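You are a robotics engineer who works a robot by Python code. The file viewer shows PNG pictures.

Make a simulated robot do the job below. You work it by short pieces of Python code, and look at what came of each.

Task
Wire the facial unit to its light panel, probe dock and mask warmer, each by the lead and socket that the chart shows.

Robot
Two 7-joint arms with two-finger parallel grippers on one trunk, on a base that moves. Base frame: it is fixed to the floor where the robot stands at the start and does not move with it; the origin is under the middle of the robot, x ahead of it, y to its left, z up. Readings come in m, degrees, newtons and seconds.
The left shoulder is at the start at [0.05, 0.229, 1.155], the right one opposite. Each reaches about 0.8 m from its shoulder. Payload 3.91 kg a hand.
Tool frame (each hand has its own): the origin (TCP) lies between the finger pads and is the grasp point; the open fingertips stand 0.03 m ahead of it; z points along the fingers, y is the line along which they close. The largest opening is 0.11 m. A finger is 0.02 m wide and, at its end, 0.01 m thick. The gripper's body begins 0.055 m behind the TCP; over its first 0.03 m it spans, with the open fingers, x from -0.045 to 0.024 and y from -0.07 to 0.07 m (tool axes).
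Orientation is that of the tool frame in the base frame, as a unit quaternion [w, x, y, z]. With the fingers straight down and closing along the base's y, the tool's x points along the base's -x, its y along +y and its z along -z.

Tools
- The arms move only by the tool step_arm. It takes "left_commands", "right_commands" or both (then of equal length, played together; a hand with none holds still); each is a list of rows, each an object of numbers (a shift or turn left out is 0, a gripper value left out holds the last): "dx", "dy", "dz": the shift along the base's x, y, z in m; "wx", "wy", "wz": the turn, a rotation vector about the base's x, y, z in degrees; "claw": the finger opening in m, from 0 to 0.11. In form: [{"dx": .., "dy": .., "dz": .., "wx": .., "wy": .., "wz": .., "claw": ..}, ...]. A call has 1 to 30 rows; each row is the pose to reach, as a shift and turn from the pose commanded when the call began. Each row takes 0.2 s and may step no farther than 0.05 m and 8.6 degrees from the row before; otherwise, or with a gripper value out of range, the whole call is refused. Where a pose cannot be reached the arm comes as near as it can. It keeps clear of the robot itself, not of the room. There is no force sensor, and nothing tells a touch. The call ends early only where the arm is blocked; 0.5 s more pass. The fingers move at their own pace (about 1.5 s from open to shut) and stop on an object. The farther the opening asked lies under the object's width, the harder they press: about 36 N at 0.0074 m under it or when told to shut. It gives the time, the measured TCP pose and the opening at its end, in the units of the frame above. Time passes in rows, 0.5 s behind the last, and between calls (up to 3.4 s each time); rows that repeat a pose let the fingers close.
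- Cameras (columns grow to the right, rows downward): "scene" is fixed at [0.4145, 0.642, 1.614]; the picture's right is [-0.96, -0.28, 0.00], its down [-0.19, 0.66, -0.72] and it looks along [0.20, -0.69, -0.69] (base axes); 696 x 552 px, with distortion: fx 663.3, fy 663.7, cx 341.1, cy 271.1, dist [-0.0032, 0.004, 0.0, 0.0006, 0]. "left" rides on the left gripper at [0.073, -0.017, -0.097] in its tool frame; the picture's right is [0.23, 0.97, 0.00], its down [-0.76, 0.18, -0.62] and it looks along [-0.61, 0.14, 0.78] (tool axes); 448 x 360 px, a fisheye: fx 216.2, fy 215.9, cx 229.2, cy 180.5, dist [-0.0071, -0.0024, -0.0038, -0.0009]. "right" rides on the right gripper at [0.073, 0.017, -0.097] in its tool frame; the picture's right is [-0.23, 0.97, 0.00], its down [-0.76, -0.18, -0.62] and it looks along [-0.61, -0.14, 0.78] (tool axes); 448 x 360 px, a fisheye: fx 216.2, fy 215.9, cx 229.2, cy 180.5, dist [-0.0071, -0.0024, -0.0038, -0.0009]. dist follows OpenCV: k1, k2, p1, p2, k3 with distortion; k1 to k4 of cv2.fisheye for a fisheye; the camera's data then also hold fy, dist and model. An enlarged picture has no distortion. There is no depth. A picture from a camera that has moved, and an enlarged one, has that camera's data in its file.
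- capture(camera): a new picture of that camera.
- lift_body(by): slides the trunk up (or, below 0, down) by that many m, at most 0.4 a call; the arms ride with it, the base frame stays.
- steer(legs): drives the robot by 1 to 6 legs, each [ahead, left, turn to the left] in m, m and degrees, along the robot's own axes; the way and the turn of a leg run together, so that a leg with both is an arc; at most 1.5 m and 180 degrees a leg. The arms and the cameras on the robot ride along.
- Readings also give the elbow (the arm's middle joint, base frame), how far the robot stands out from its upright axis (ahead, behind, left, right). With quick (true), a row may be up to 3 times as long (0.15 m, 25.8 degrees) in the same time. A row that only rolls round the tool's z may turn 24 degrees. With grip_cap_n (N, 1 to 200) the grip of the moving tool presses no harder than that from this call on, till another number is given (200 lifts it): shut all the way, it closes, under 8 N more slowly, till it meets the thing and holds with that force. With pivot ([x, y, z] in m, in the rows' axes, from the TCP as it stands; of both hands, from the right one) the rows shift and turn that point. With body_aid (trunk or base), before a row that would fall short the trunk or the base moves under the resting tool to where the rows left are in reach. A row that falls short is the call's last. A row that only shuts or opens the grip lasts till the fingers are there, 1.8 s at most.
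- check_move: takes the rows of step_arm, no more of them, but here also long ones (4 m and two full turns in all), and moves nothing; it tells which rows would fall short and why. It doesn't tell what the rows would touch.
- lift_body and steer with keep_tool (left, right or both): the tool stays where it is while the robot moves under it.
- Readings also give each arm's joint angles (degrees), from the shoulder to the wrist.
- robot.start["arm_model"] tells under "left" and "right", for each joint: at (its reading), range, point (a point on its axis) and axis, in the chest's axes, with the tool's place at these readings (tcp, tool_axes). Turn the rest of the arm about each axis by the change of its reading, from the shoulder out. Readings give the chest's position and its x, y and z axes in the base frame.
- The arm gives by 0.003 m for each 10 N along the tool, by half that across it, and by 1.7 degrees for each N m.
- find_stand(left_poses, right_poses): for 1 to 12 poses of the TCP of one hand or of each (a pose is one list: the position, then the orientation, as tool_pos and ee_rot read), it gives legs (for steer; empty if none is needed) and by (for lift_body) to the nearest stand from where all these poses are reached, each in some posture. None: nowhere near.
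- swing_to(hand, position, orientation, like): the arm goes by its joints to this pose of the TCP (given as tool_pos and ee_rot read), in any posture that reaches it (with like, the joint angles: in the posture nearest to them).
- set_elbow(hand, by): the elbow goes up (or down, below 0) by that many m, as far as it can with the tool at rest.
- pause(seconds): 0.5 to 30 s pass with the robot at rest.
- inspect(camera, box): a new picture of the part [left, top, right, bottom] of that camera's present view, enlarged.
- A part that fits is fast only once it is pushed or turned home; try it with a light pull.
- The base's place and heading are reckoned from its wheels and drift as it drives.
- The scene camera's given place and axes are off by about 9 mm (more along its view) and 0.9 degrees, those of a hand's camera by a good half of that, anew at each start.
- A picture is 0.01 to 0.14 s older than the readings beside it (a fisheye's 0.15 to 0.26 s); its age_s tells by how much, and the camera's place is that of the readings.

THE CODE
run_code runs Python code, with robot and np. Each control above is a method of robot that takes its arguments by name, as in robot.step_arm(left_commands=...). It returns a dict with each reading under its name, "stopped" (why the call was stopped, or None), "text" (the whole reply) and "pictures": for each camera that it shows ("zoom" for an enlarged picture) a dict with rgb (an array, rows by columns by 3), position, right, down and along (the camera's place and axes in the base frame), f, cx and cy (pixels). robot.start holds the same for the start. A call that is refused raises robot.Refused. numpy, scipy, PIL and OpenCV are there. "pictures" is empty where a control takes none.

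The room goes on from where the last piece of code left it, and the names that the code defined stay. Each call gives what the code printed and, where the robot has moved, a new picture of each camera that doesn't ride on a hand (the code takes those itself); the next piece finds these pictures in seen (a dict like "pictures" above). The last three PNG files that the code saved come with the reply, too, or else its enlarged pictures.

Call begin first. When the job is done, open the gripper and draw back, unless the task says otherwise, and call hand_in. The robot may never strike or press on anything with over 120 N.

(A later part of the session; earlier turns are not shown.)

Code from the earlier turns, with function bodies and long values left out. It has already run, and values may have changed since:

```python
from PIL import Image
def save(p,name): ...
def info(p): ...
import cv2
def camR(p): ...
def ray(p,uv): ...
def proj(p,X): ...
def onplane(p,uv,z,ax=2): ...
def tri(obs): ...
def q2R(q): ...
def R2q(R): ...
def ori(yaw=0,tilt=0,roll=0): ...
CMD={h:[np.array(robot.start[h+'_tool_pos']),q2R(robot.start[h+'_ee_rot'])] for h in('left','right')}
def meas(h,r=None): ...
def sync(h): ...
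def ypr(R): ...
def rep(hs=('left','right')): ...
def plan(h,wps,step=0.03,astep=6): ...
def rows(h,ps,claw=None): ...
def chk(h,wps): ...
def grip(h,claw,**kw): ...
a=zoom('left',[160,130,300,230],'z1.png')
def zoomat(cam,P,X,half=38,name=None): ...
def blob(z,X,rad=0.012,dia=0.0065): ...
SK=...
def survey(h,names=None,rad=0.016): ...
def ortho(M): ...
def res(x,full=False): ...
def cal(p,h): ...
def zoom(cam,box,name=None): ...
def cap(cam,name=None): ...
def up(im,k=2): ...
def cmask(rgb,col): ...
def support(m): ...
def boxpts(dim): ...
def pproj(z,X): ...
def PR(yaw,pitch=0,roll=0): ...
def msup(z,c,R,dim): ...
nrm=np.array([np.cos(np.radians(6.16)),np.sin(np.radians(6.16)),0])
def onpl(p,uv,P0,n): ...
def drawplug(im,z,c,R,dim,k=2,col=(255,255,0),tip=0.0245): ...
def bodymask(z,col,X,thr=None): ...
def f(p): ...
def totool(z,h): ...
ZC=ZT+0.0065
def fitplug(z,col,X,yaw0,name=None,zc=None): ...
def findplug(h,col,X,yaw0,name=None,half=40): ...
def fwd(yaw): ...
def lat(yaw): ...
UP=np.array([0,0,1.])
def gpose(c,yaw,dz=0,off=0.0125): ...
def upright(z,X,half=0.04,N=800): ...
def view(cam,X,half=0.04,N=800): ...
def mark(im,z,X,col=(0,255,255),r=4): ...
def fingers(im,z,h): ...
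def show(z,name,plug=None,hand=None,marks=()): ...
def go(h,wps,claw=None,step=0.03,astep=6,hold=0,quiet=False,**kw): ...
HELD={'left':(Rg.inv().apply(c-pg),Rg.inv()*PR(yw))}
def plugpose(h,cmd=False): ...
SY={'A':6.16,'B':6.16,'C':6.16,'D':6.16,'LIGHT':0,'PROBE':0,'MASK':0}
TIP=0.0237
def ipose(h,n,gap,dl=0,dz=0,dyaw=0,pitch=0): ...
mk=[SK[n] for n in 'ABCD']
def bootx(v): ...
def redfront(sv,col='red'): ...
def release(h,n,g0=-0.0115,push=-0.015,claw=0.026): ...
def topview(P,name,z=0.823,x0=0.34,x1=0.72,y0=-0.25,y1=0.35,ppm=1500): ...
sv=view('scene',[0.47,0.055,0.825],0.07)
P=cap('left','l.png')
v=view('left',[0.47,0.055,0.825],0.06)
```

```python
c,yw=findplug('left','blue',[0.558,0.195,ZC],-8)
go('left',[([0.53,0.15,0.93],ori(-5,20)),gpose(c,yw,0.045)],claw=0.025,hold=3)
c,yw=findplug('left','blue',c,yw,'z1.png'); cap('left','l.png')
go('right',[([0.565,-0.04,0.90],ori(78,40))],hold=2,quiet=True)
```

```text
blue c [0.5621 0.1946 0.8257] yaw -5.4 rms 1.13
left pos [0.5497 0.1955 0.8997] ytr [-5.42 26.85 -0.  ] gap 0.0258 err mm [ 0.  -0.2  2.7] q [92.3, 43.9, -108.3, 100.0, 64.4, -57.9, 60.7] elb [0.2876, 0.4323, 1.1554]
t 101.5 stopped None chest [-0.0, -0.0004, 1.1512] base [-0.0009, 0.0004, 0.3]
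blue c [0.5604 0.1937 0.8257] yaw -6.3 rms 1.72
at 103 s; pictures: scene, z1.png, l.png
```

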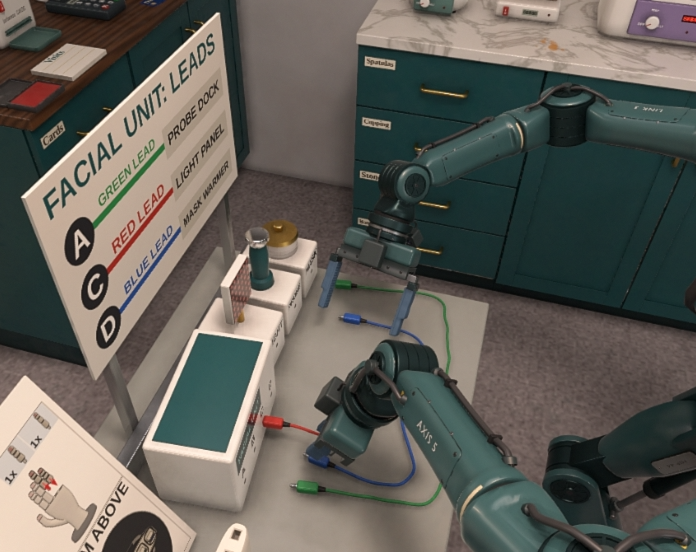

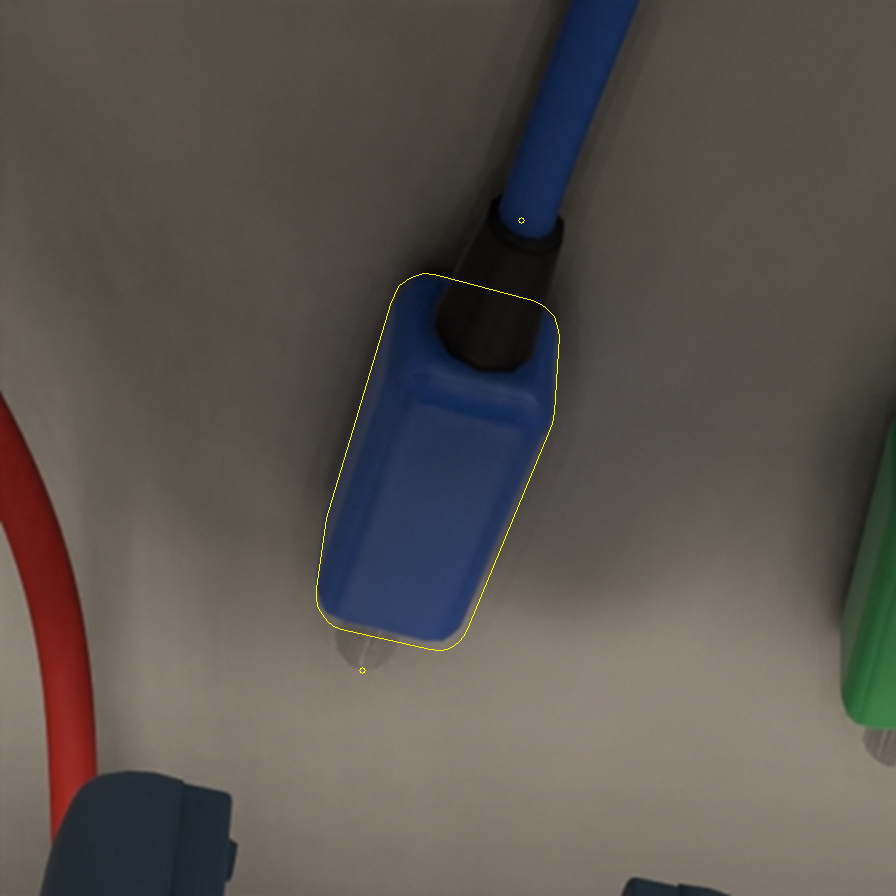

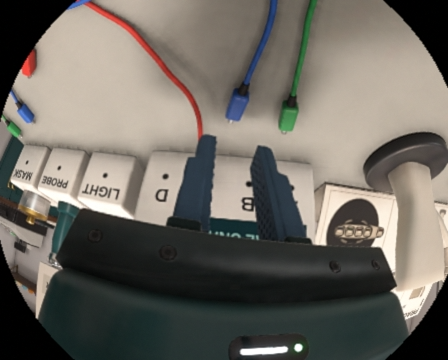

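```python
DIM=[0.0274,0.0124,0.0124,0.0027]
rep(['left'])
c2,yw2=findplug('left','blue',c,yw)
c=(c+c2)/2; yw=(yw+yw2)/2
go('left',[gpose(c,yw,0.012)],step=0.012,hold=3)
go('left',[gpose(c,yw,0.0)],step=0.004,hold=3)
v=view('right',c+[0,0,0.005]); show(v,'z1.png',(c,PR(yw)),'left')
v2=view('left',c,0.03); show(v2,'z2.png',(c,PR(yw)),'left')
```

```text
left pos [0.5497 0.1951 0.8997] ytr [-5.39 26.73  0.1 ] gap 0.0258 err mm [ 0.  -0.6  2.7] q [92.2, 43.9, -108.3, 99.9, 64.3, -57.8, 60.8] elb [0.2882, 0.4326, 1.1549]
t 103.0 stopped None chest [-0.0003, 0.0003, 1.1518] base [-0.0009, 0.0004, 0.3]
blue c [0.56   0.193  0.8257] yaw -7.5 rms 0.68
left pos [0.547  0.1948 0.8644] ytr [-7.06 26.76  0.03] gap 0.0258 err mm [-0.8 -0.   0.4] q [88.2, 43.1, -109.1, 98.1, 60.9, -54.5, 60.8] elb [0.2868, 0.4289, 1.1404]
t 104.3 stopped None chest [-0.0003, 0.0005, 1.1517] base [-0.0009, 0.0004, 0.3]
left pos [0.5488 0.1944 0.853 ] ytr [-7.06 26.76  0.03] gap 0.0258 err mm [ 1.  -0.4  1. ] q [86.8, 42.6, -109.3, 97.2, 59.6, -53.5, 61.3] elb [0.2904, 0.425, 1.1317]
t 105.6 stopped None chest [-0.0003, 0.0005, 1.1517] base [-0.0009, 0.0004, 0.3]
at 106 s; pictures: scene, z1.png, z2.png
```

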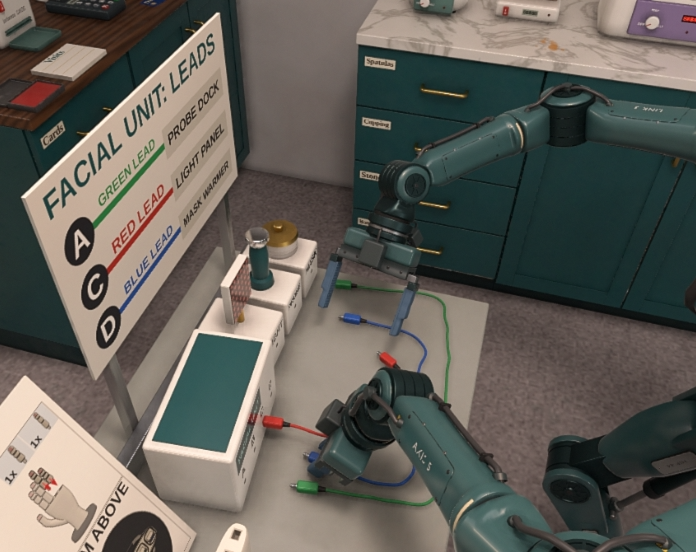

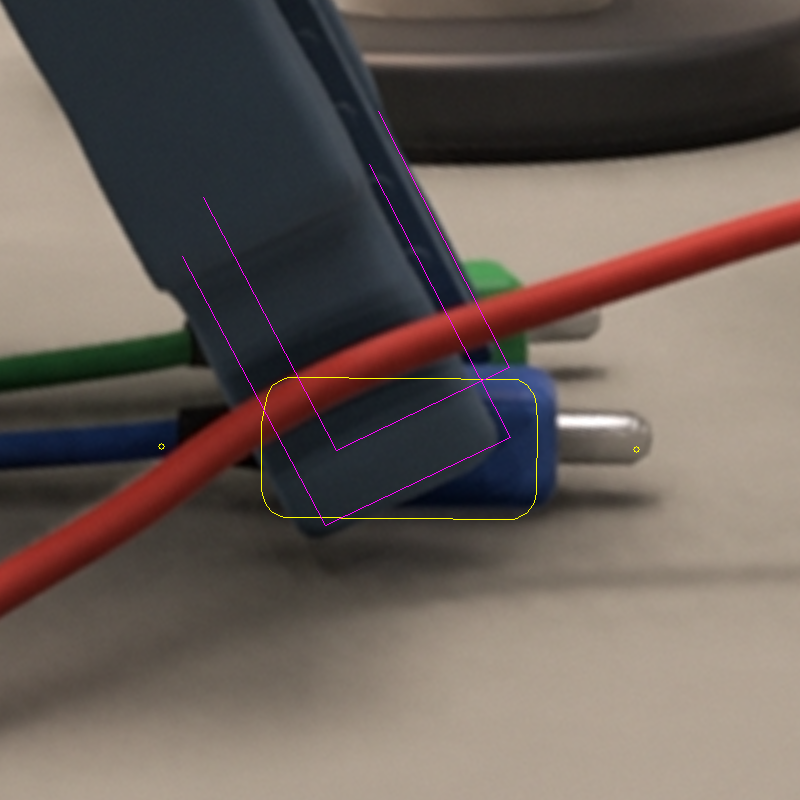

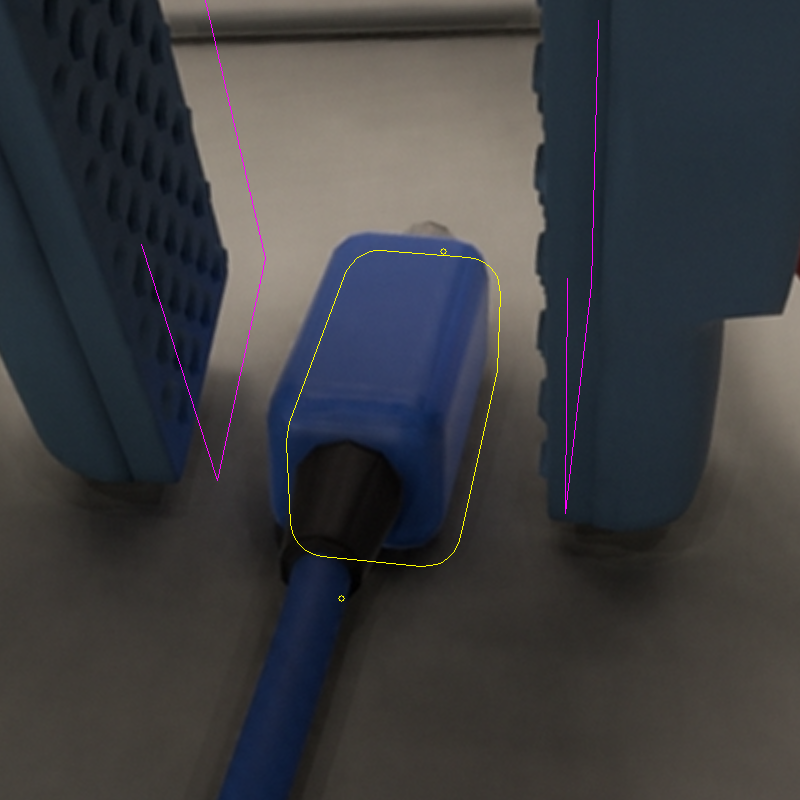

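```python
def take(h,c,yw):
    grip(h,0.0); pg,Rg=CMD[h]; HELD[h]=(Rg.inv().apply(c-pg),Rg.inv()*PR(yw)); print('held',HELD[h][0])
take('left',c+0.0012*fwd(yw),yw)
pg=CMD['left'][0]
go('left',[(pg+[0,0,0.06],None),ipose('left','D',0.06,dz=0.03),ipose('left','D',0.035,dz=0.004)],step=0.015,astep=4,quiet=True)
go('left',[ipose('left','D',0.008)],step=0.008,hold=4)
def look2(h,n,obs):
    pp=plugpose(h); mk=[SK[k] for k in SK]; X=SK[n]-0.012*fwd(SY[n])
    v=view(obs,X,0.03); show(v,'z2.png',pp,None,mk)
    v2=view(h,X,0.035); show(v2,'z3.png',pp,None,mk); return v,v2
v,v2=look2('left','D','right'); cap('left','l.png');
```

```text
left gap 0.0117 None
held [-0.0003  0.      0.0297]
left pos [0.6071 0.1251 0.8806] ytr [ 5.98 27.09 -0.14] gap 0.0117 err mm [ 0.8  0.1 -0.8] q [86.7, 24.6, -104.3, 79.3, 63.5, -62.7, 71.1] elb [0.3373, 0.3407, 1.1337]
t 112.3 stopped None chest [0.0003, -0.0004, 1.1543] base [-0.0009, 0.0004, 0.3]
at 112 s; pictures: scene, z2.png, z3.png, l.png
```

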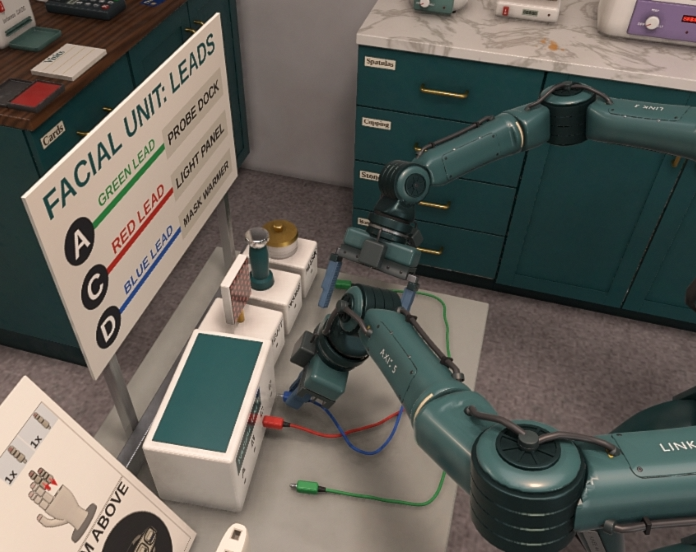

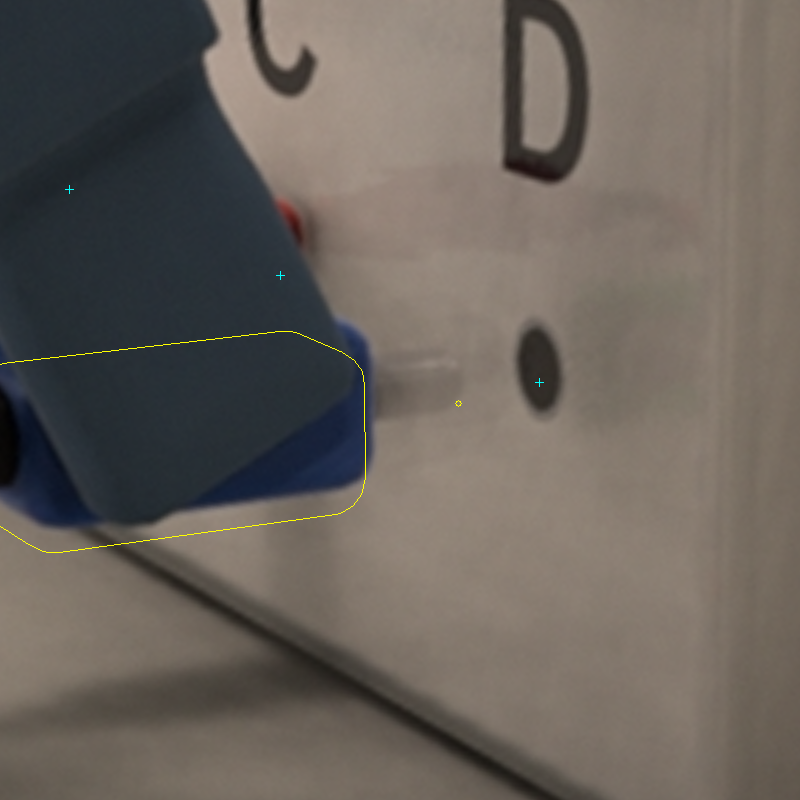

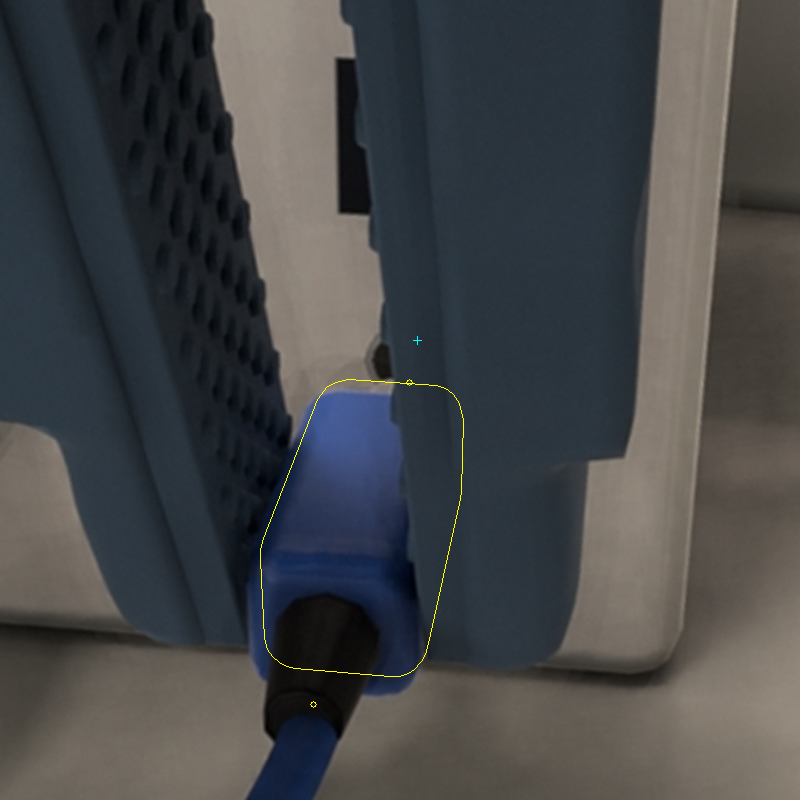

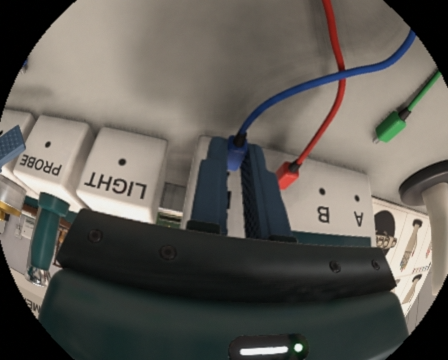

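```python
go('left',[ipose('left','D',-0.004)],step=0.002,hold=2)
v=view('right',SK['D']-0.012*fwd(6),0.03); show(v,'z1.png')
```

```text
left pos [0.6161 0.1254 0.8821] ytr [ 6.09 26.87 -0.16] gap 0.0117 err mm [-2.1 -0.9  0.7] q [89.0, 23.3, -106.4, 76.4, 67.1, -61.4, 69.1] elb [0.3392, 0.3366, 1.1363]
t 114.0 stopped None chest [-0.0008, -0.0006, 1.1458] base [-0.0009, 0.0004, 0.3]
at 114 s; pictures: scene, z1.png
```

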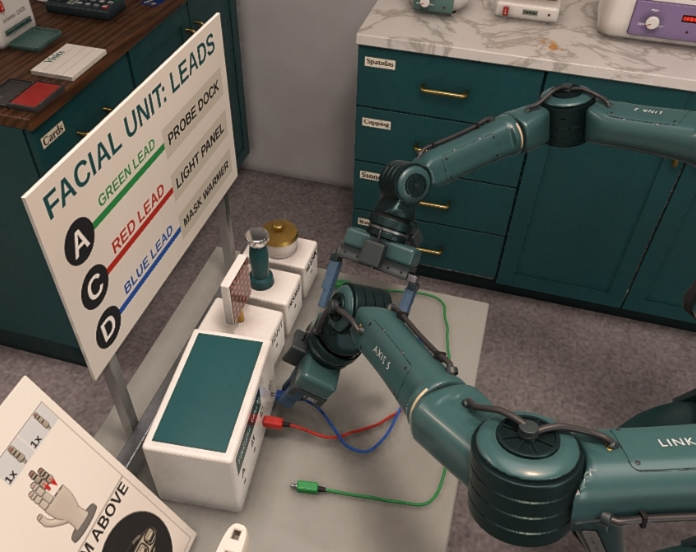

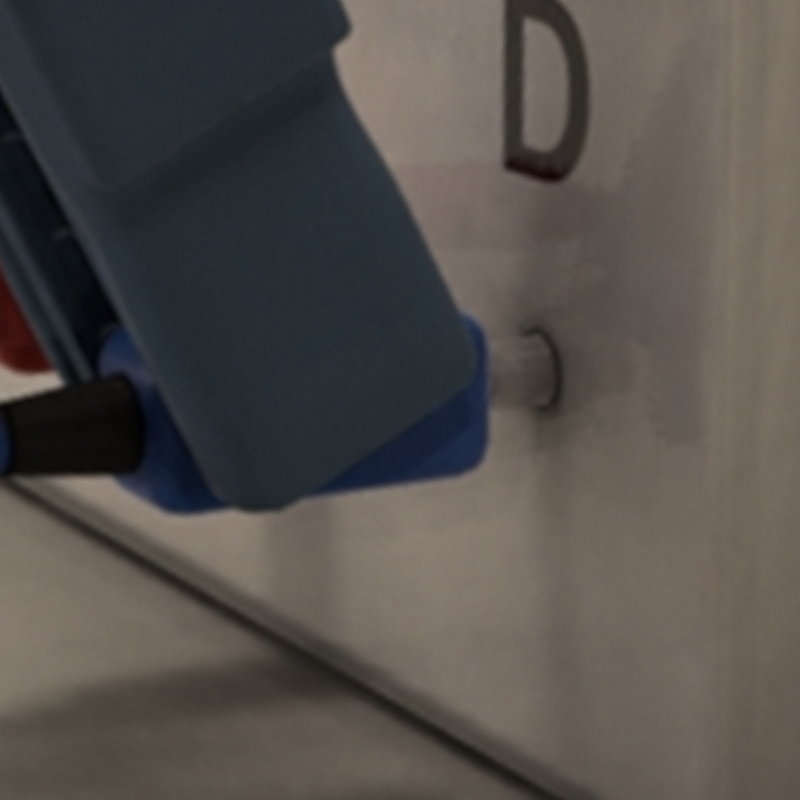

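```python
def stages(h,n,obs,gs,name='z1.png',**kw):
    out=[];out2=[]
    for g in gs:
        go(h,[ipose(h,n,g,**kw)],step=0.0015,hold=2,quiet=True)
        p,R=meas(h); e=p-CMD[h][0]; pp=plugpose(h)
        print('g %.4f'%g,'err fwd/lat/up',np.round([e@fwd(SY[n])*1e3,e@lat(SY[n])*1e3,e[2]*1e3],1),'depth %.1f'%(((pp[0]-SK[n])@fwd(SY[n])+TIP)*1e3),'ytr',ypr(R))
        out.append(view(obs,SK[n]-0.012*fwd(SY[n]),0.028,N=400)['rgb'])
    while len(out)%3: out.append(np.zeros_like(out[0]))
    Image.fromarray(np.vstack([np.hstack(out[i:i+3]) for i in range(0,len(out),3)])).save(name)
stages('left','D','right',[-0.009,-0.012,-0.0145,-0.0165,-0.0105,-0.0088])
```

```text
g -0.0090 err fwd/lat/up [-2.8 -0.1  0.5] depth 5.9 ytr [ 6.26 26.41  0.06]
g -0.0120 err fwd/lat/up [-1.9 -0.6  0.6] depth 9.9 ytr [ 6.23 26.62 -0.06]
g -0.0145 err fwd/lat/up [-4.  -0.4  2.4] depth 10.2 ytr [ 6.23 26.4  -0.05]
g -0.0165 err fwd/lat/up [-5.6 -0.7  2.5] depth 10.5 ytr [ 6.12 26.15 -0.01]
g -0.0105 err fwd/lat/up [ 0.1 -0.5  2.1] depth 10.5 ytr [ 6.12 26.76 -0.04]
g -0.0088 err fwd/lat/up [ 1.7 -0.5  2. ] depth 10.5 ytr [ 5.95 26.97 -0.25]
at 120 s; pictures: scene, z1.png
```

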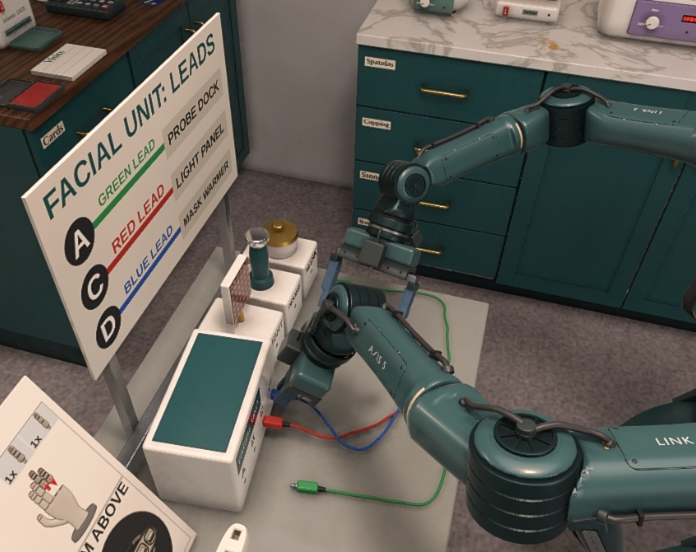

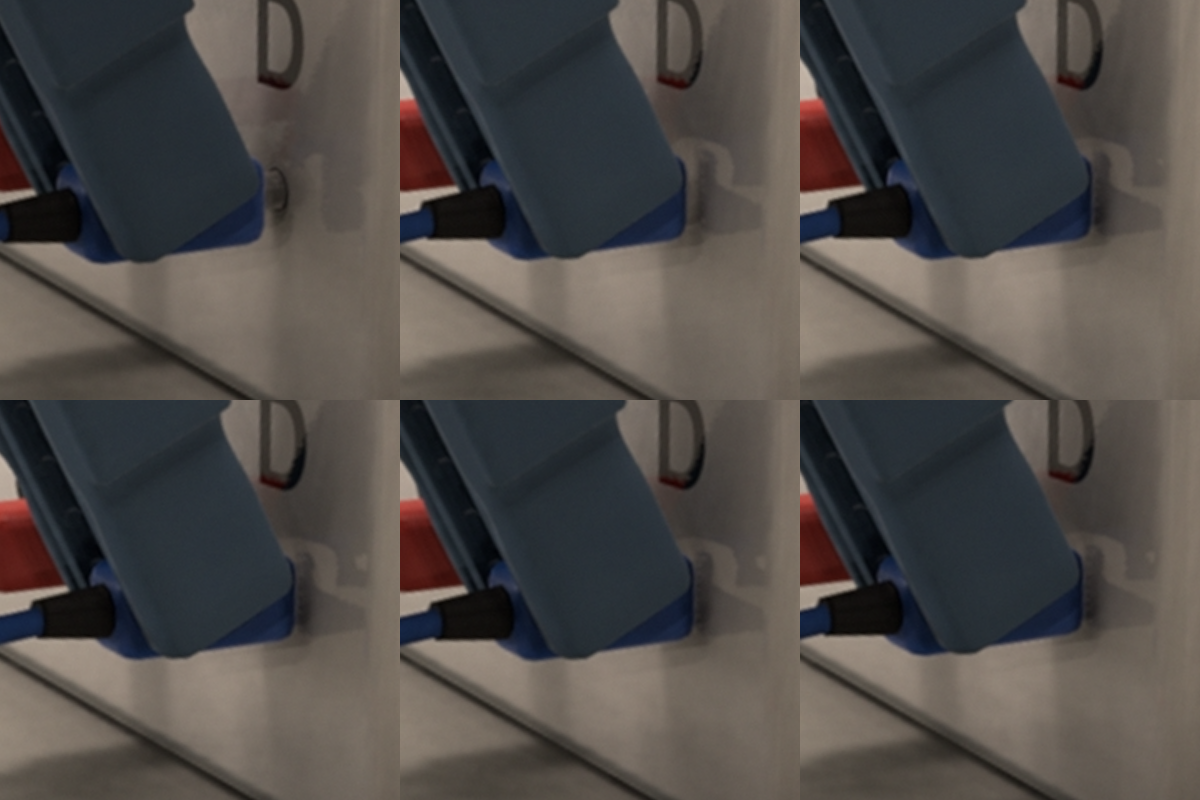

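```python
release('left','D',g0=-0.0107,push=-0.0148,claw=0.024)
v=view('right',SK['D']-0.015*fwd(6),0.035); show(v,'z2.png')
go('right',[([0.575,-0.16,0.92],ori(78,40))],quiet=True)
go('left',[([0.52,0.06,0.95],ori(0,0))],hold=3)
P=cap('left','l.png'); topview(P,'top.png')
```

```text
left gap 0.0239 None
left pos [0.585  0.1223 0.9313] ytr [ 6.23 26.98 -0.08] gap 0.0239 err mm [-0.1 -0.4 -0.1] q [96.2, 27.6, -105.8, 88.3, 69.5, -67.6, 73.6] elb [0.3307, 0.355, 1.1672]
t 124.8 stopped None chest [0.0007, 0.001, 1.139] base [-0.0009, 0.0004, 0.3]
left pos [0.5196 0.0596 0.9508] ytr [ 0.   -0.11 -0.11] gap 0.0239 err mm [-0.4 -0.4  0.8] q [96.2, 18.1, -98.9, 78.0, 97.4, -84.4, 59.1] elb [0.3503, 0.3056, 1.1679]
t 128.0 stopped None chest [-0.001, -0.0007, 1.1376] base [-0.0009, 0.0004, 0.3]
at 128 s; pictures: scene, z2.png, l.png, top.png
```

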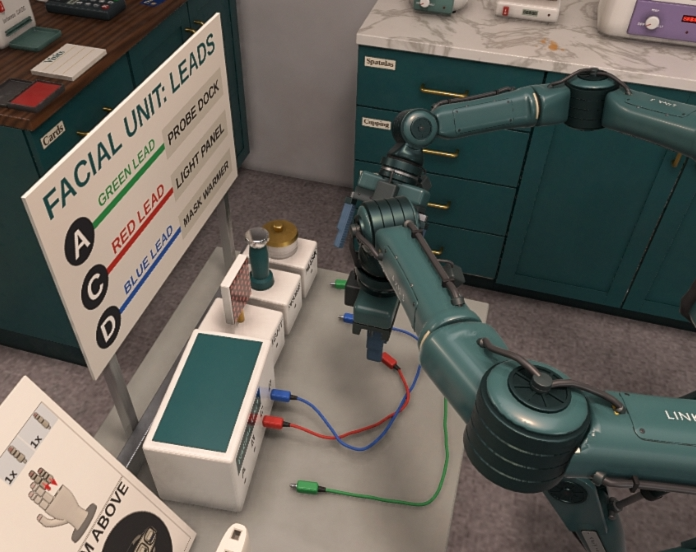

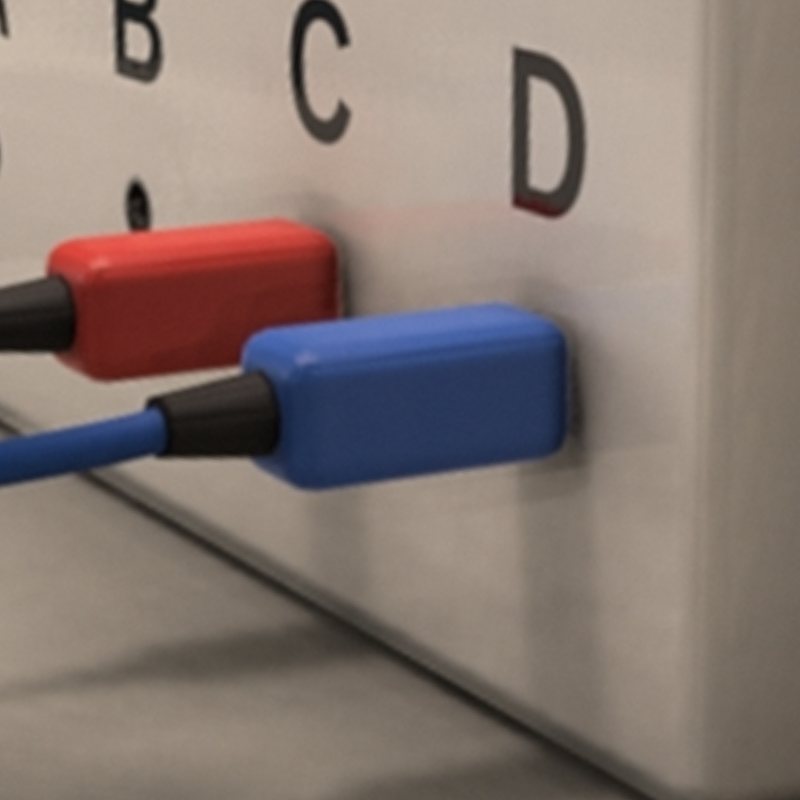

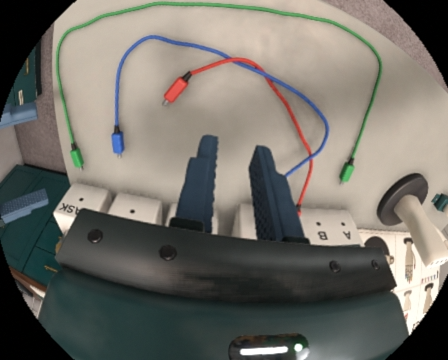

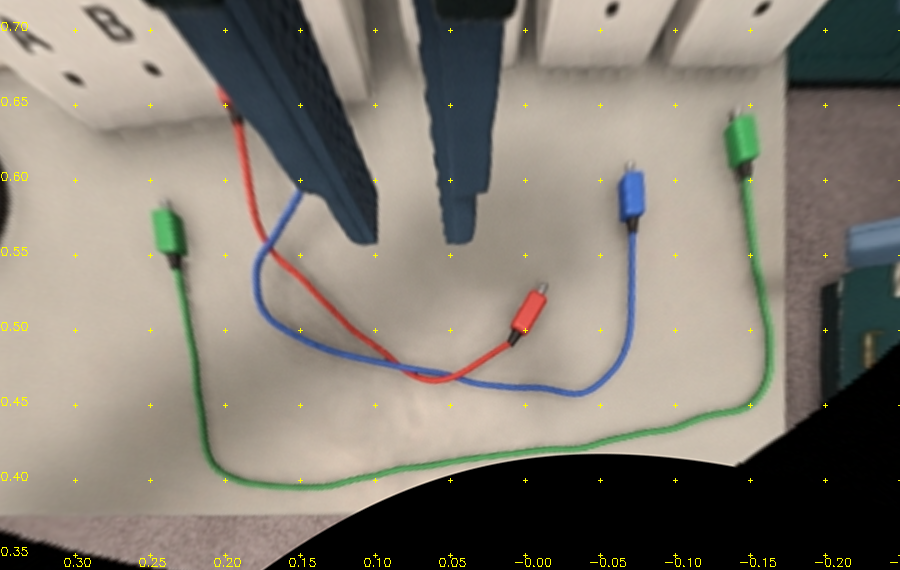

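```python
def approach(h,col,X,yaw0,obs=None,claw=0.026):
    c,yw=findplug(h,col,X,yaw0)
    r=chk(h,[gpose(c,yw,0.045),gpose(c,yw,0.0)])
    assert 'every row' in r['text']
    go(h,[gpose(c,yw,0.045)],claw=claw,hold=4,quiet=True)
    c1,y1=findplug(h,col,c,yw)
    go(h,[gpose(c1,y1,0.02)],step=0.01,hold=3,quiet=True)
    c2,y2=findplug(h,col,c1,y1)
    c=(c1+c2)/2; yw=(y1+y2)/2
    go(h,[gpose(c,yw,0.008)],step=0.006,hold=1,quiet=True)
    go(h,[gpose(c,yw,0.0)],step=0.004,hold=3)
    if obs: v=view(obs,c+[0,0,0.005]); show(v,'z1.png',(c,PR(yw)),h)
    v2=view(h,c,0.03); show(v2,'z2.png',(c,PR(yw)),h)
    c3,y3=findplug(h,col,c,yw)
    pm,Rm=meas(h); print('seen in tool',Rm.inv().apply(c3-pm))
    return c,yw,c3,y3
c,yw,c3,y3=approach('left','red',[0.513,-0.002,ZC],-31,'right')
```

```text
red c [ 0.511  -0.0009  0.8257] yaw -30.4 rms 0.48
every row is in reach
red c [ 0.5109 -0.0004  0.8257] yaw -30.4 rms 1.24
red c [ 0.509  -0.0007  0.8257] yaw -30.4 rms 1.72
left pos [0.4988 0.0059 0.8514] ytr [-30.23  26.91  -0.28] gap 0.0259 err mm [-0.4  0.1 -0.6] q [86.5, 21.3, -106.8, 97.5, 60.7, -55.8, 57.9] elb [0.344, 0.3226, 1.1164]
t 133.8 stopped None chest [-0.001, -0.0006, 1.1372] base [-0.0009, 0.0004, 0.3]
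red c [0.5095 0.0005 0.8257] yaw -30.2 rms 1.53
seen in tool [0.001  0.0008 0.0283]
at 134 s; pictures: scene, z1.png, z2.png
```

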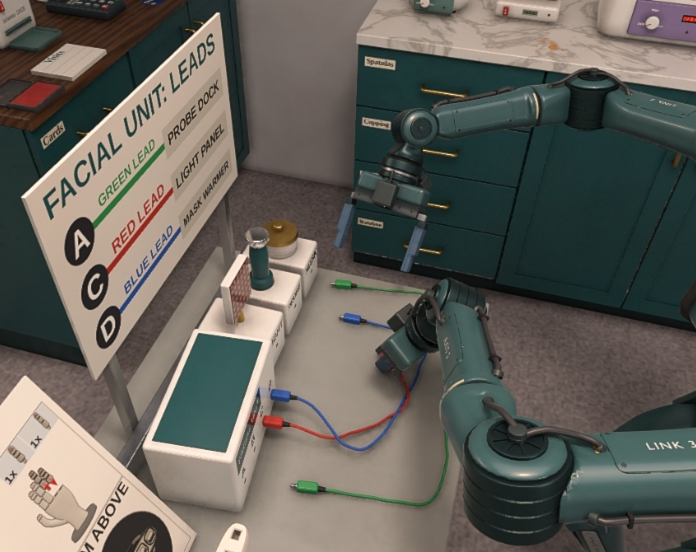

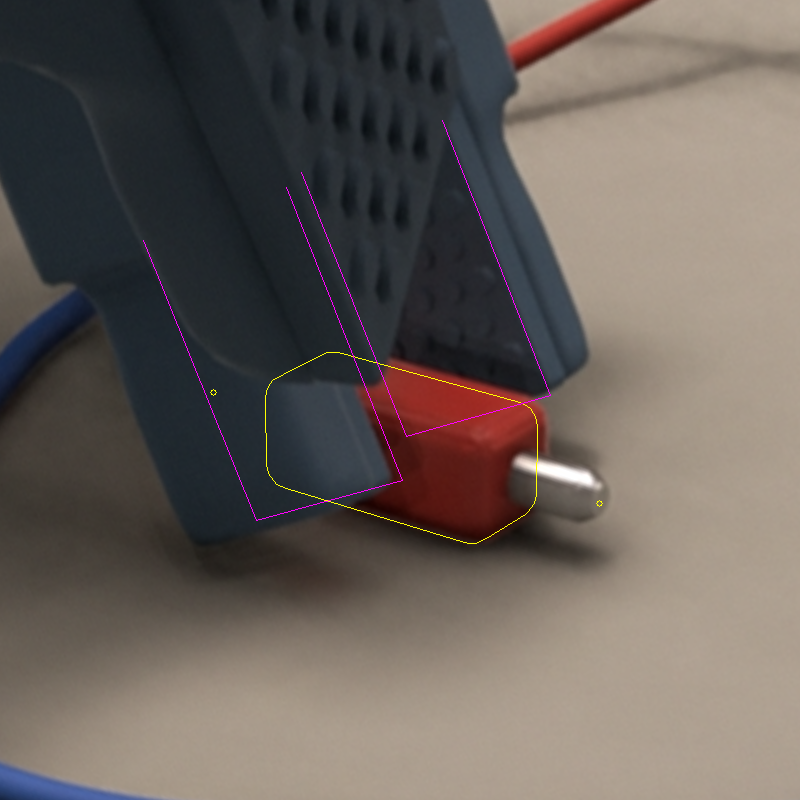

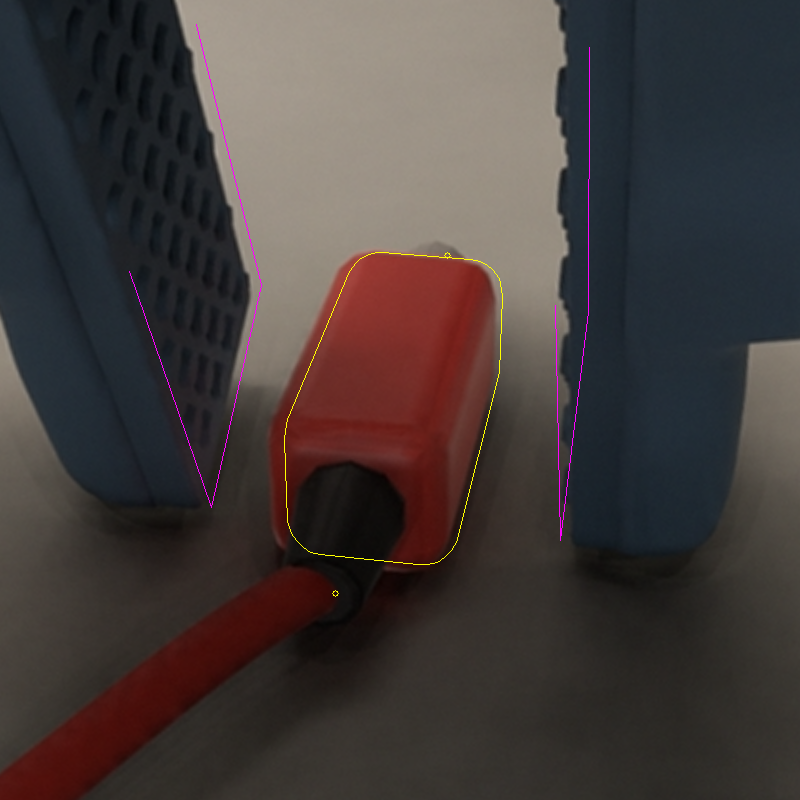

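```python
take('left',c+0.0003*fwd(yw),yw)
pg=CMD['left'][0]
chk('left',[ipose('left','LIGHT',0.035),ipose('left','LIGHT',-0.017)])
go('left',[(pg+[0,0,0.04],None),ipose('left','LIGHT',0.08,dz=0.012),ipose('left','LIGHT',0.035,dz=0.004)],step=0.012,astep=4,quiet=True)
go('right',[([0.58,-0.13,0.905],ori(78,40))],quiet=True,hold=1)
cap('left','l.png'); cap('right','r.png'); rep()
```

```text
left gap 0.0117 None
held [0.0005 0.     0.0292]
every row is in reach
left pos [0.6035 0.0426 0.8856] ytr [ 0.08 27.29 -0.14] gap 0.0117 err mm [0.  0.1 0.1] q [87.4, 14.3, -102.6, 74.6, 64.9, -64.7, 69.4] elb [0.356, 0.2858, 1.1257]
right pos [ 0.5783 -0.13    0.9046] ytr [78.42 40.14 -0.  ] gap 0.11 err mm [-1.7  0.  -0.4] q [75.3, 38.1, -82.7, 73.3, 111.0, -57.7, -54.0] elb [0.2953, -0.4052, 1.0781]
t 139.0 stopped None chest [-0.0003, 0.0005, 1.1432] base [-0.0009, 0.0004, 0.3]
at 139 s; pictures: scene, l.png, r.png
```

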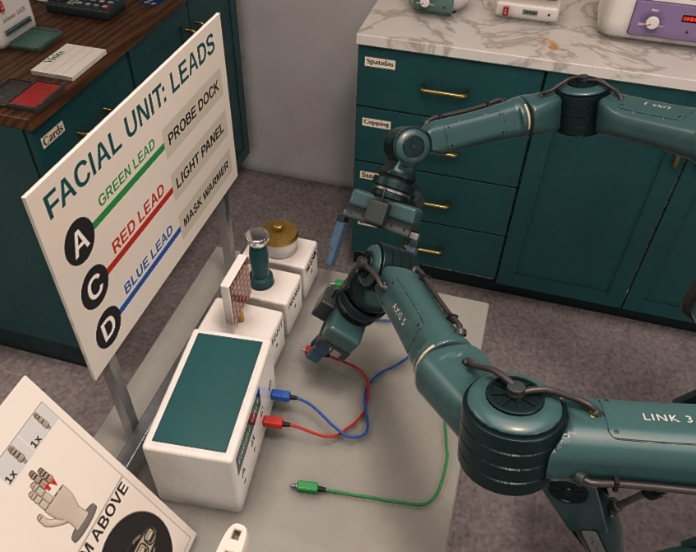

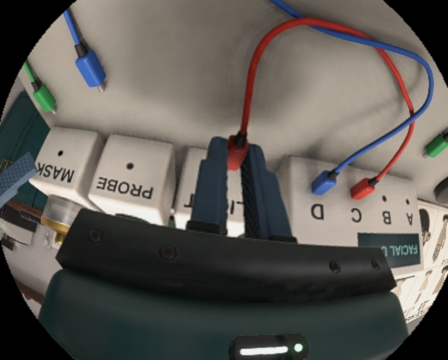

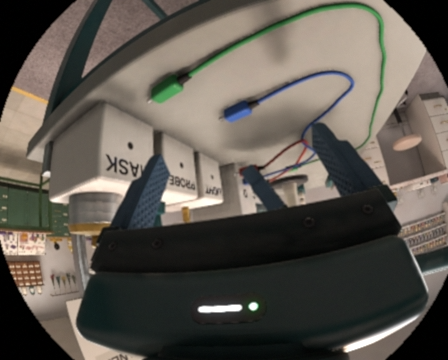

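```python
print('unit top edge',onpl(cal(a,'left'),(215,382),SK['B'],nrm),'right edge',onpl(cal(a,'left'),(18,150),SK['B'],nrm))
go('left',[ipose('left','LIGHT',0.008)],step=0.008,hold=4)
v,v2=look2('left','LIGHT','right')
sv=view('scene',[0.64,0.08,0.90],0.08); show(sv,'z4.png')
```

```text
unit top edge [0.6438 0.2009 0.944 ] right edge [0.6542 0.1044 0.8338]
left pos [0.63   0.0427 0.8817] ytr [ 0.08 27.29 -0.14] gap 0.0117 err mm [-0.5  0.2  0.2] q [85.9, 11.1, -101.4, 65.4, 66.6, -62.9, 63.3] elb [0.3568, 0.2676, 1.1122]
t 140.7 stopped None chest [-0.0003, 0.0004, 1.1432] base [-0.0009, 0.0004, 0.3]
at 141 s; pictures: scene, z2.png, z3.png, z4.png
```

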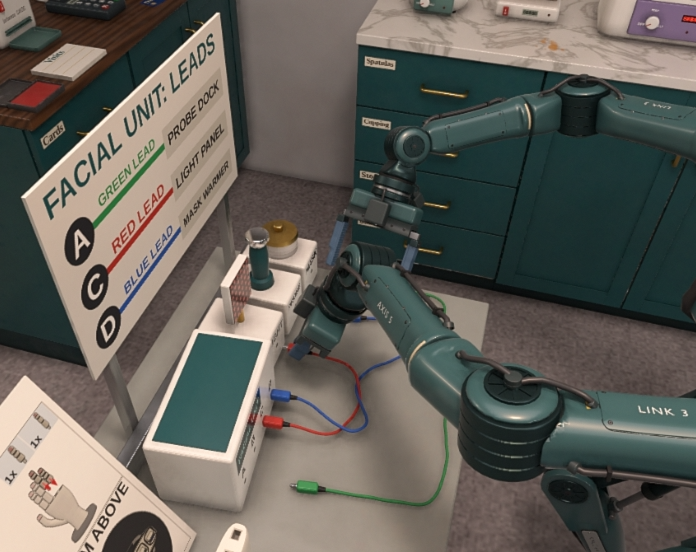

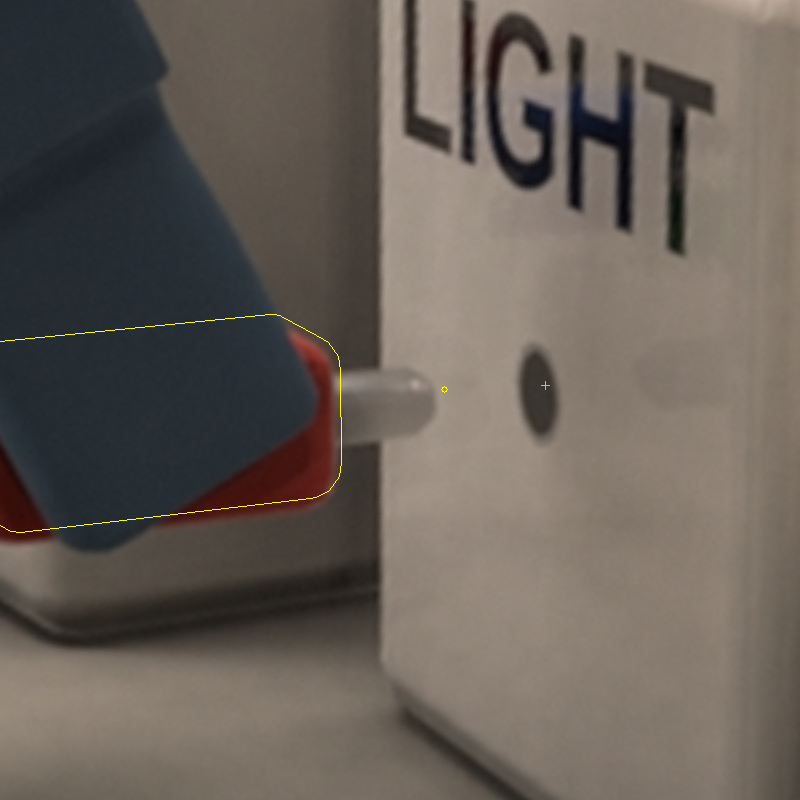

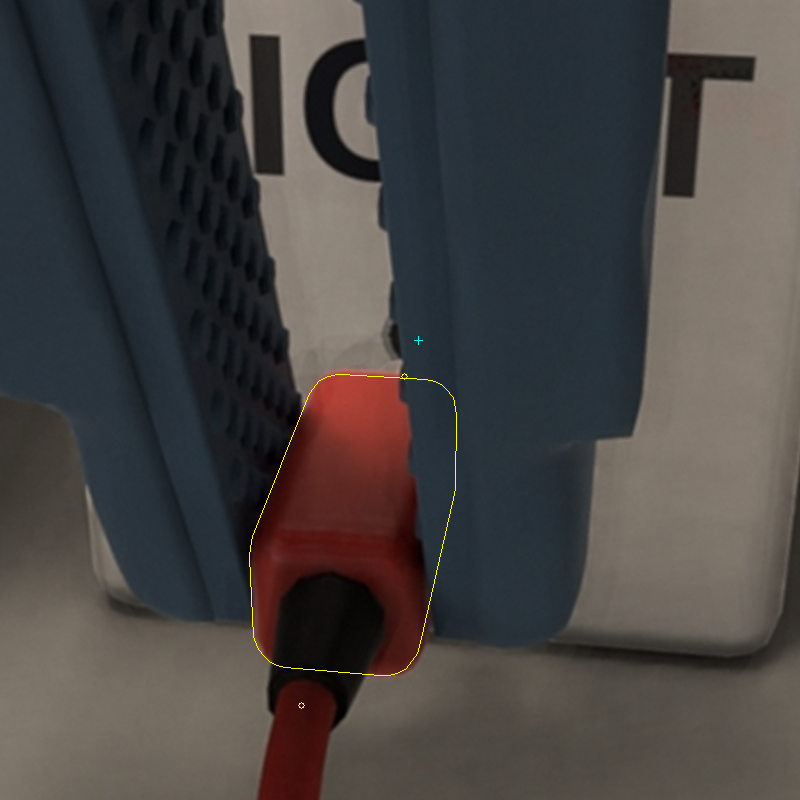

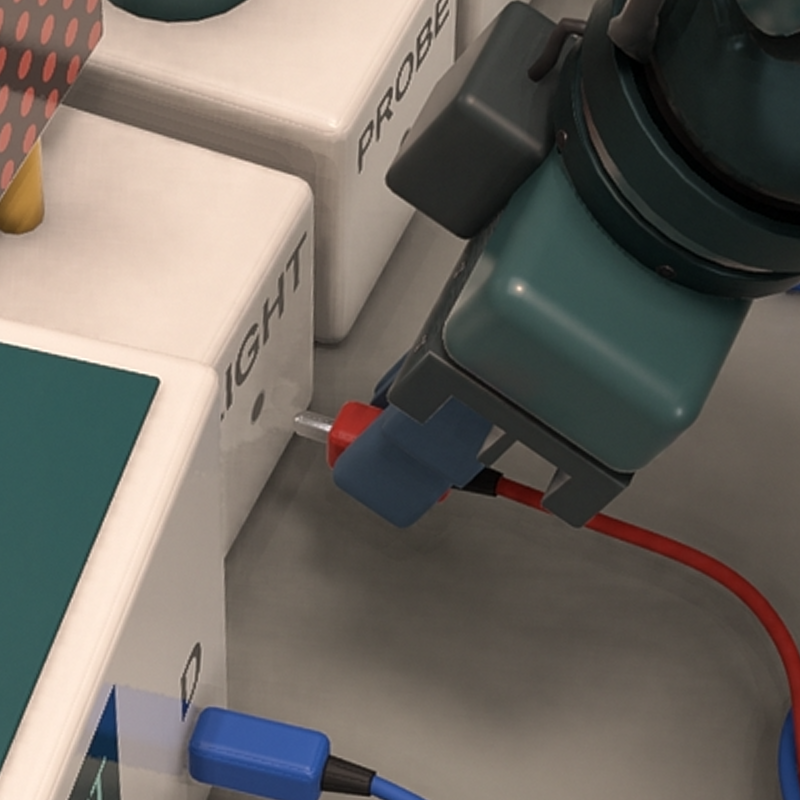

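```python
stages('left','LIGHT','right',[-0.002,-0.006,-0.010])
```

```text
g -0.0020 err fwd/lat/up [0.2 0.1 0.7] depth 2.3 ytr [ 0.11 27.18 -0.03]
g -0.0060 err fwd/lat/up [-2.  -0.3  0.7] depth 4.1 ytr [ 0.22 27.07 -0.05]
g -0.0100 err fwd/lat/up [-3.  -1.2  1.7] depth 7.0 ytr [ 0.14 26.82  0.08]
at 145 s; pictures: scene, z1.png
```

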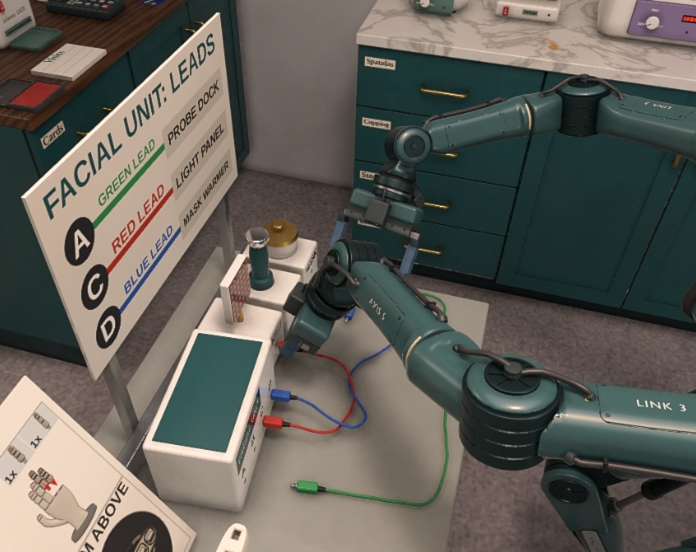

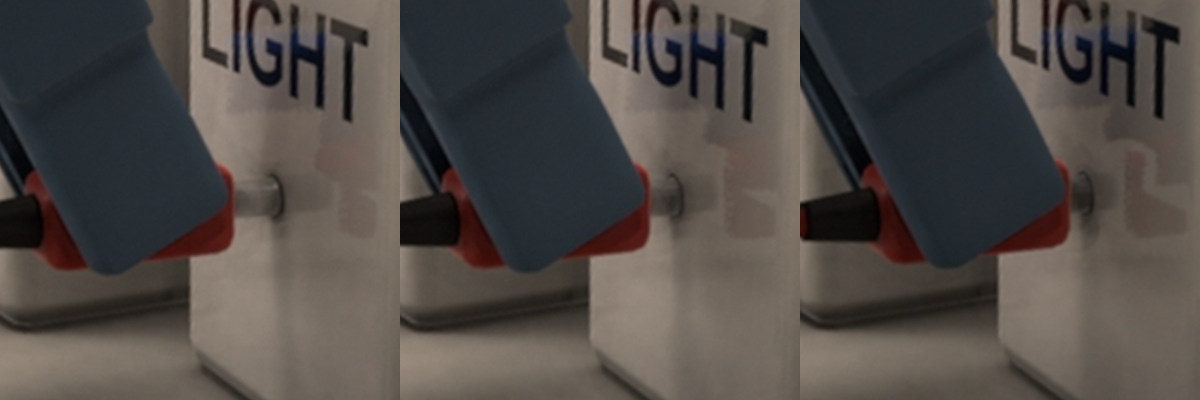

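```python
svL=sv
def shift(a,b,box):
    x0,y0,x1,y1=box; A=cv2.cvtColor(a['rgb'],cv2.COLOR_RGB2GRAY).astype(np.float32); B=cv2.cvtColor(b['rgb'],cv2.COLOR_RGB2GRAY).astype(np.float32)
    m=cv2.matchTemplate(B,A[y0:y1,x0:x1],cv2.TM_CCOEFF_NORMED); _,mx,_,loc=cv2.minMaxLoc(m); return (loc[0]-x0,loc[1]-y0,round(mx,3))
sv=view('scene',[0.64,0.08,0.90],0.08); show(sv,'z4.png')
print('px (5 px/mm): light stem',shift(svL,sv,(20,100,120,250)),'unit',shift(svL,sv,(60,330,200,450)))
```

```text
px (5 px/mm): light stem (-4, -2, 0.996) unit (0, 0, 1.0)
at 145 s; pictures: z4.png
```

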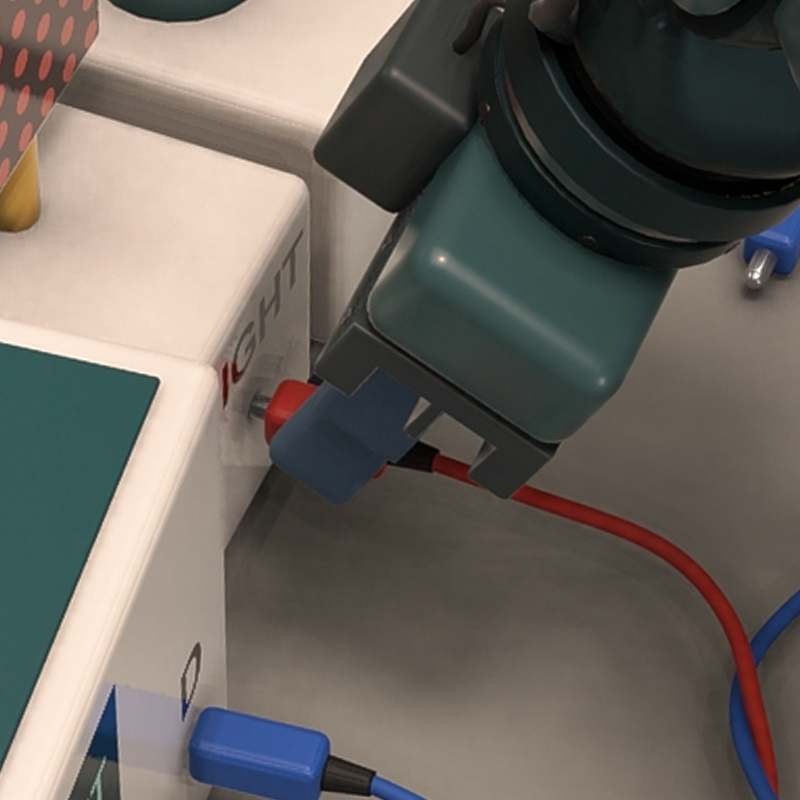

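```python
for g in(-0.0115,-0.013):
    stages('left','LIGHT','right',[g],name='z1.png')
    sv=view('scene',[0.64,0.08,0.90],0.08)
    print('px (5 px/mm): light stem',shift(svL,sv,(20,100,120,250)))
show(sv,'z4.png')
```

```text
g -0.0115 err fwd/lat/up [-2.  -1.2  0.1] depth 9.5 ytr [ 0.14 26.82  0.08]
px (5 px/mm): light stem (-4, -2, 0.996)
g -0.0130 err fwd/lat/up [-3.8 -0.5  0.7] depth 9.2 ytr [ 0.16 26.82  0.2 ]
px (5 px/mm): light stem (-4, -2, 0.996)
at 146 s; pictures: scene, z1.png, z4.png
```

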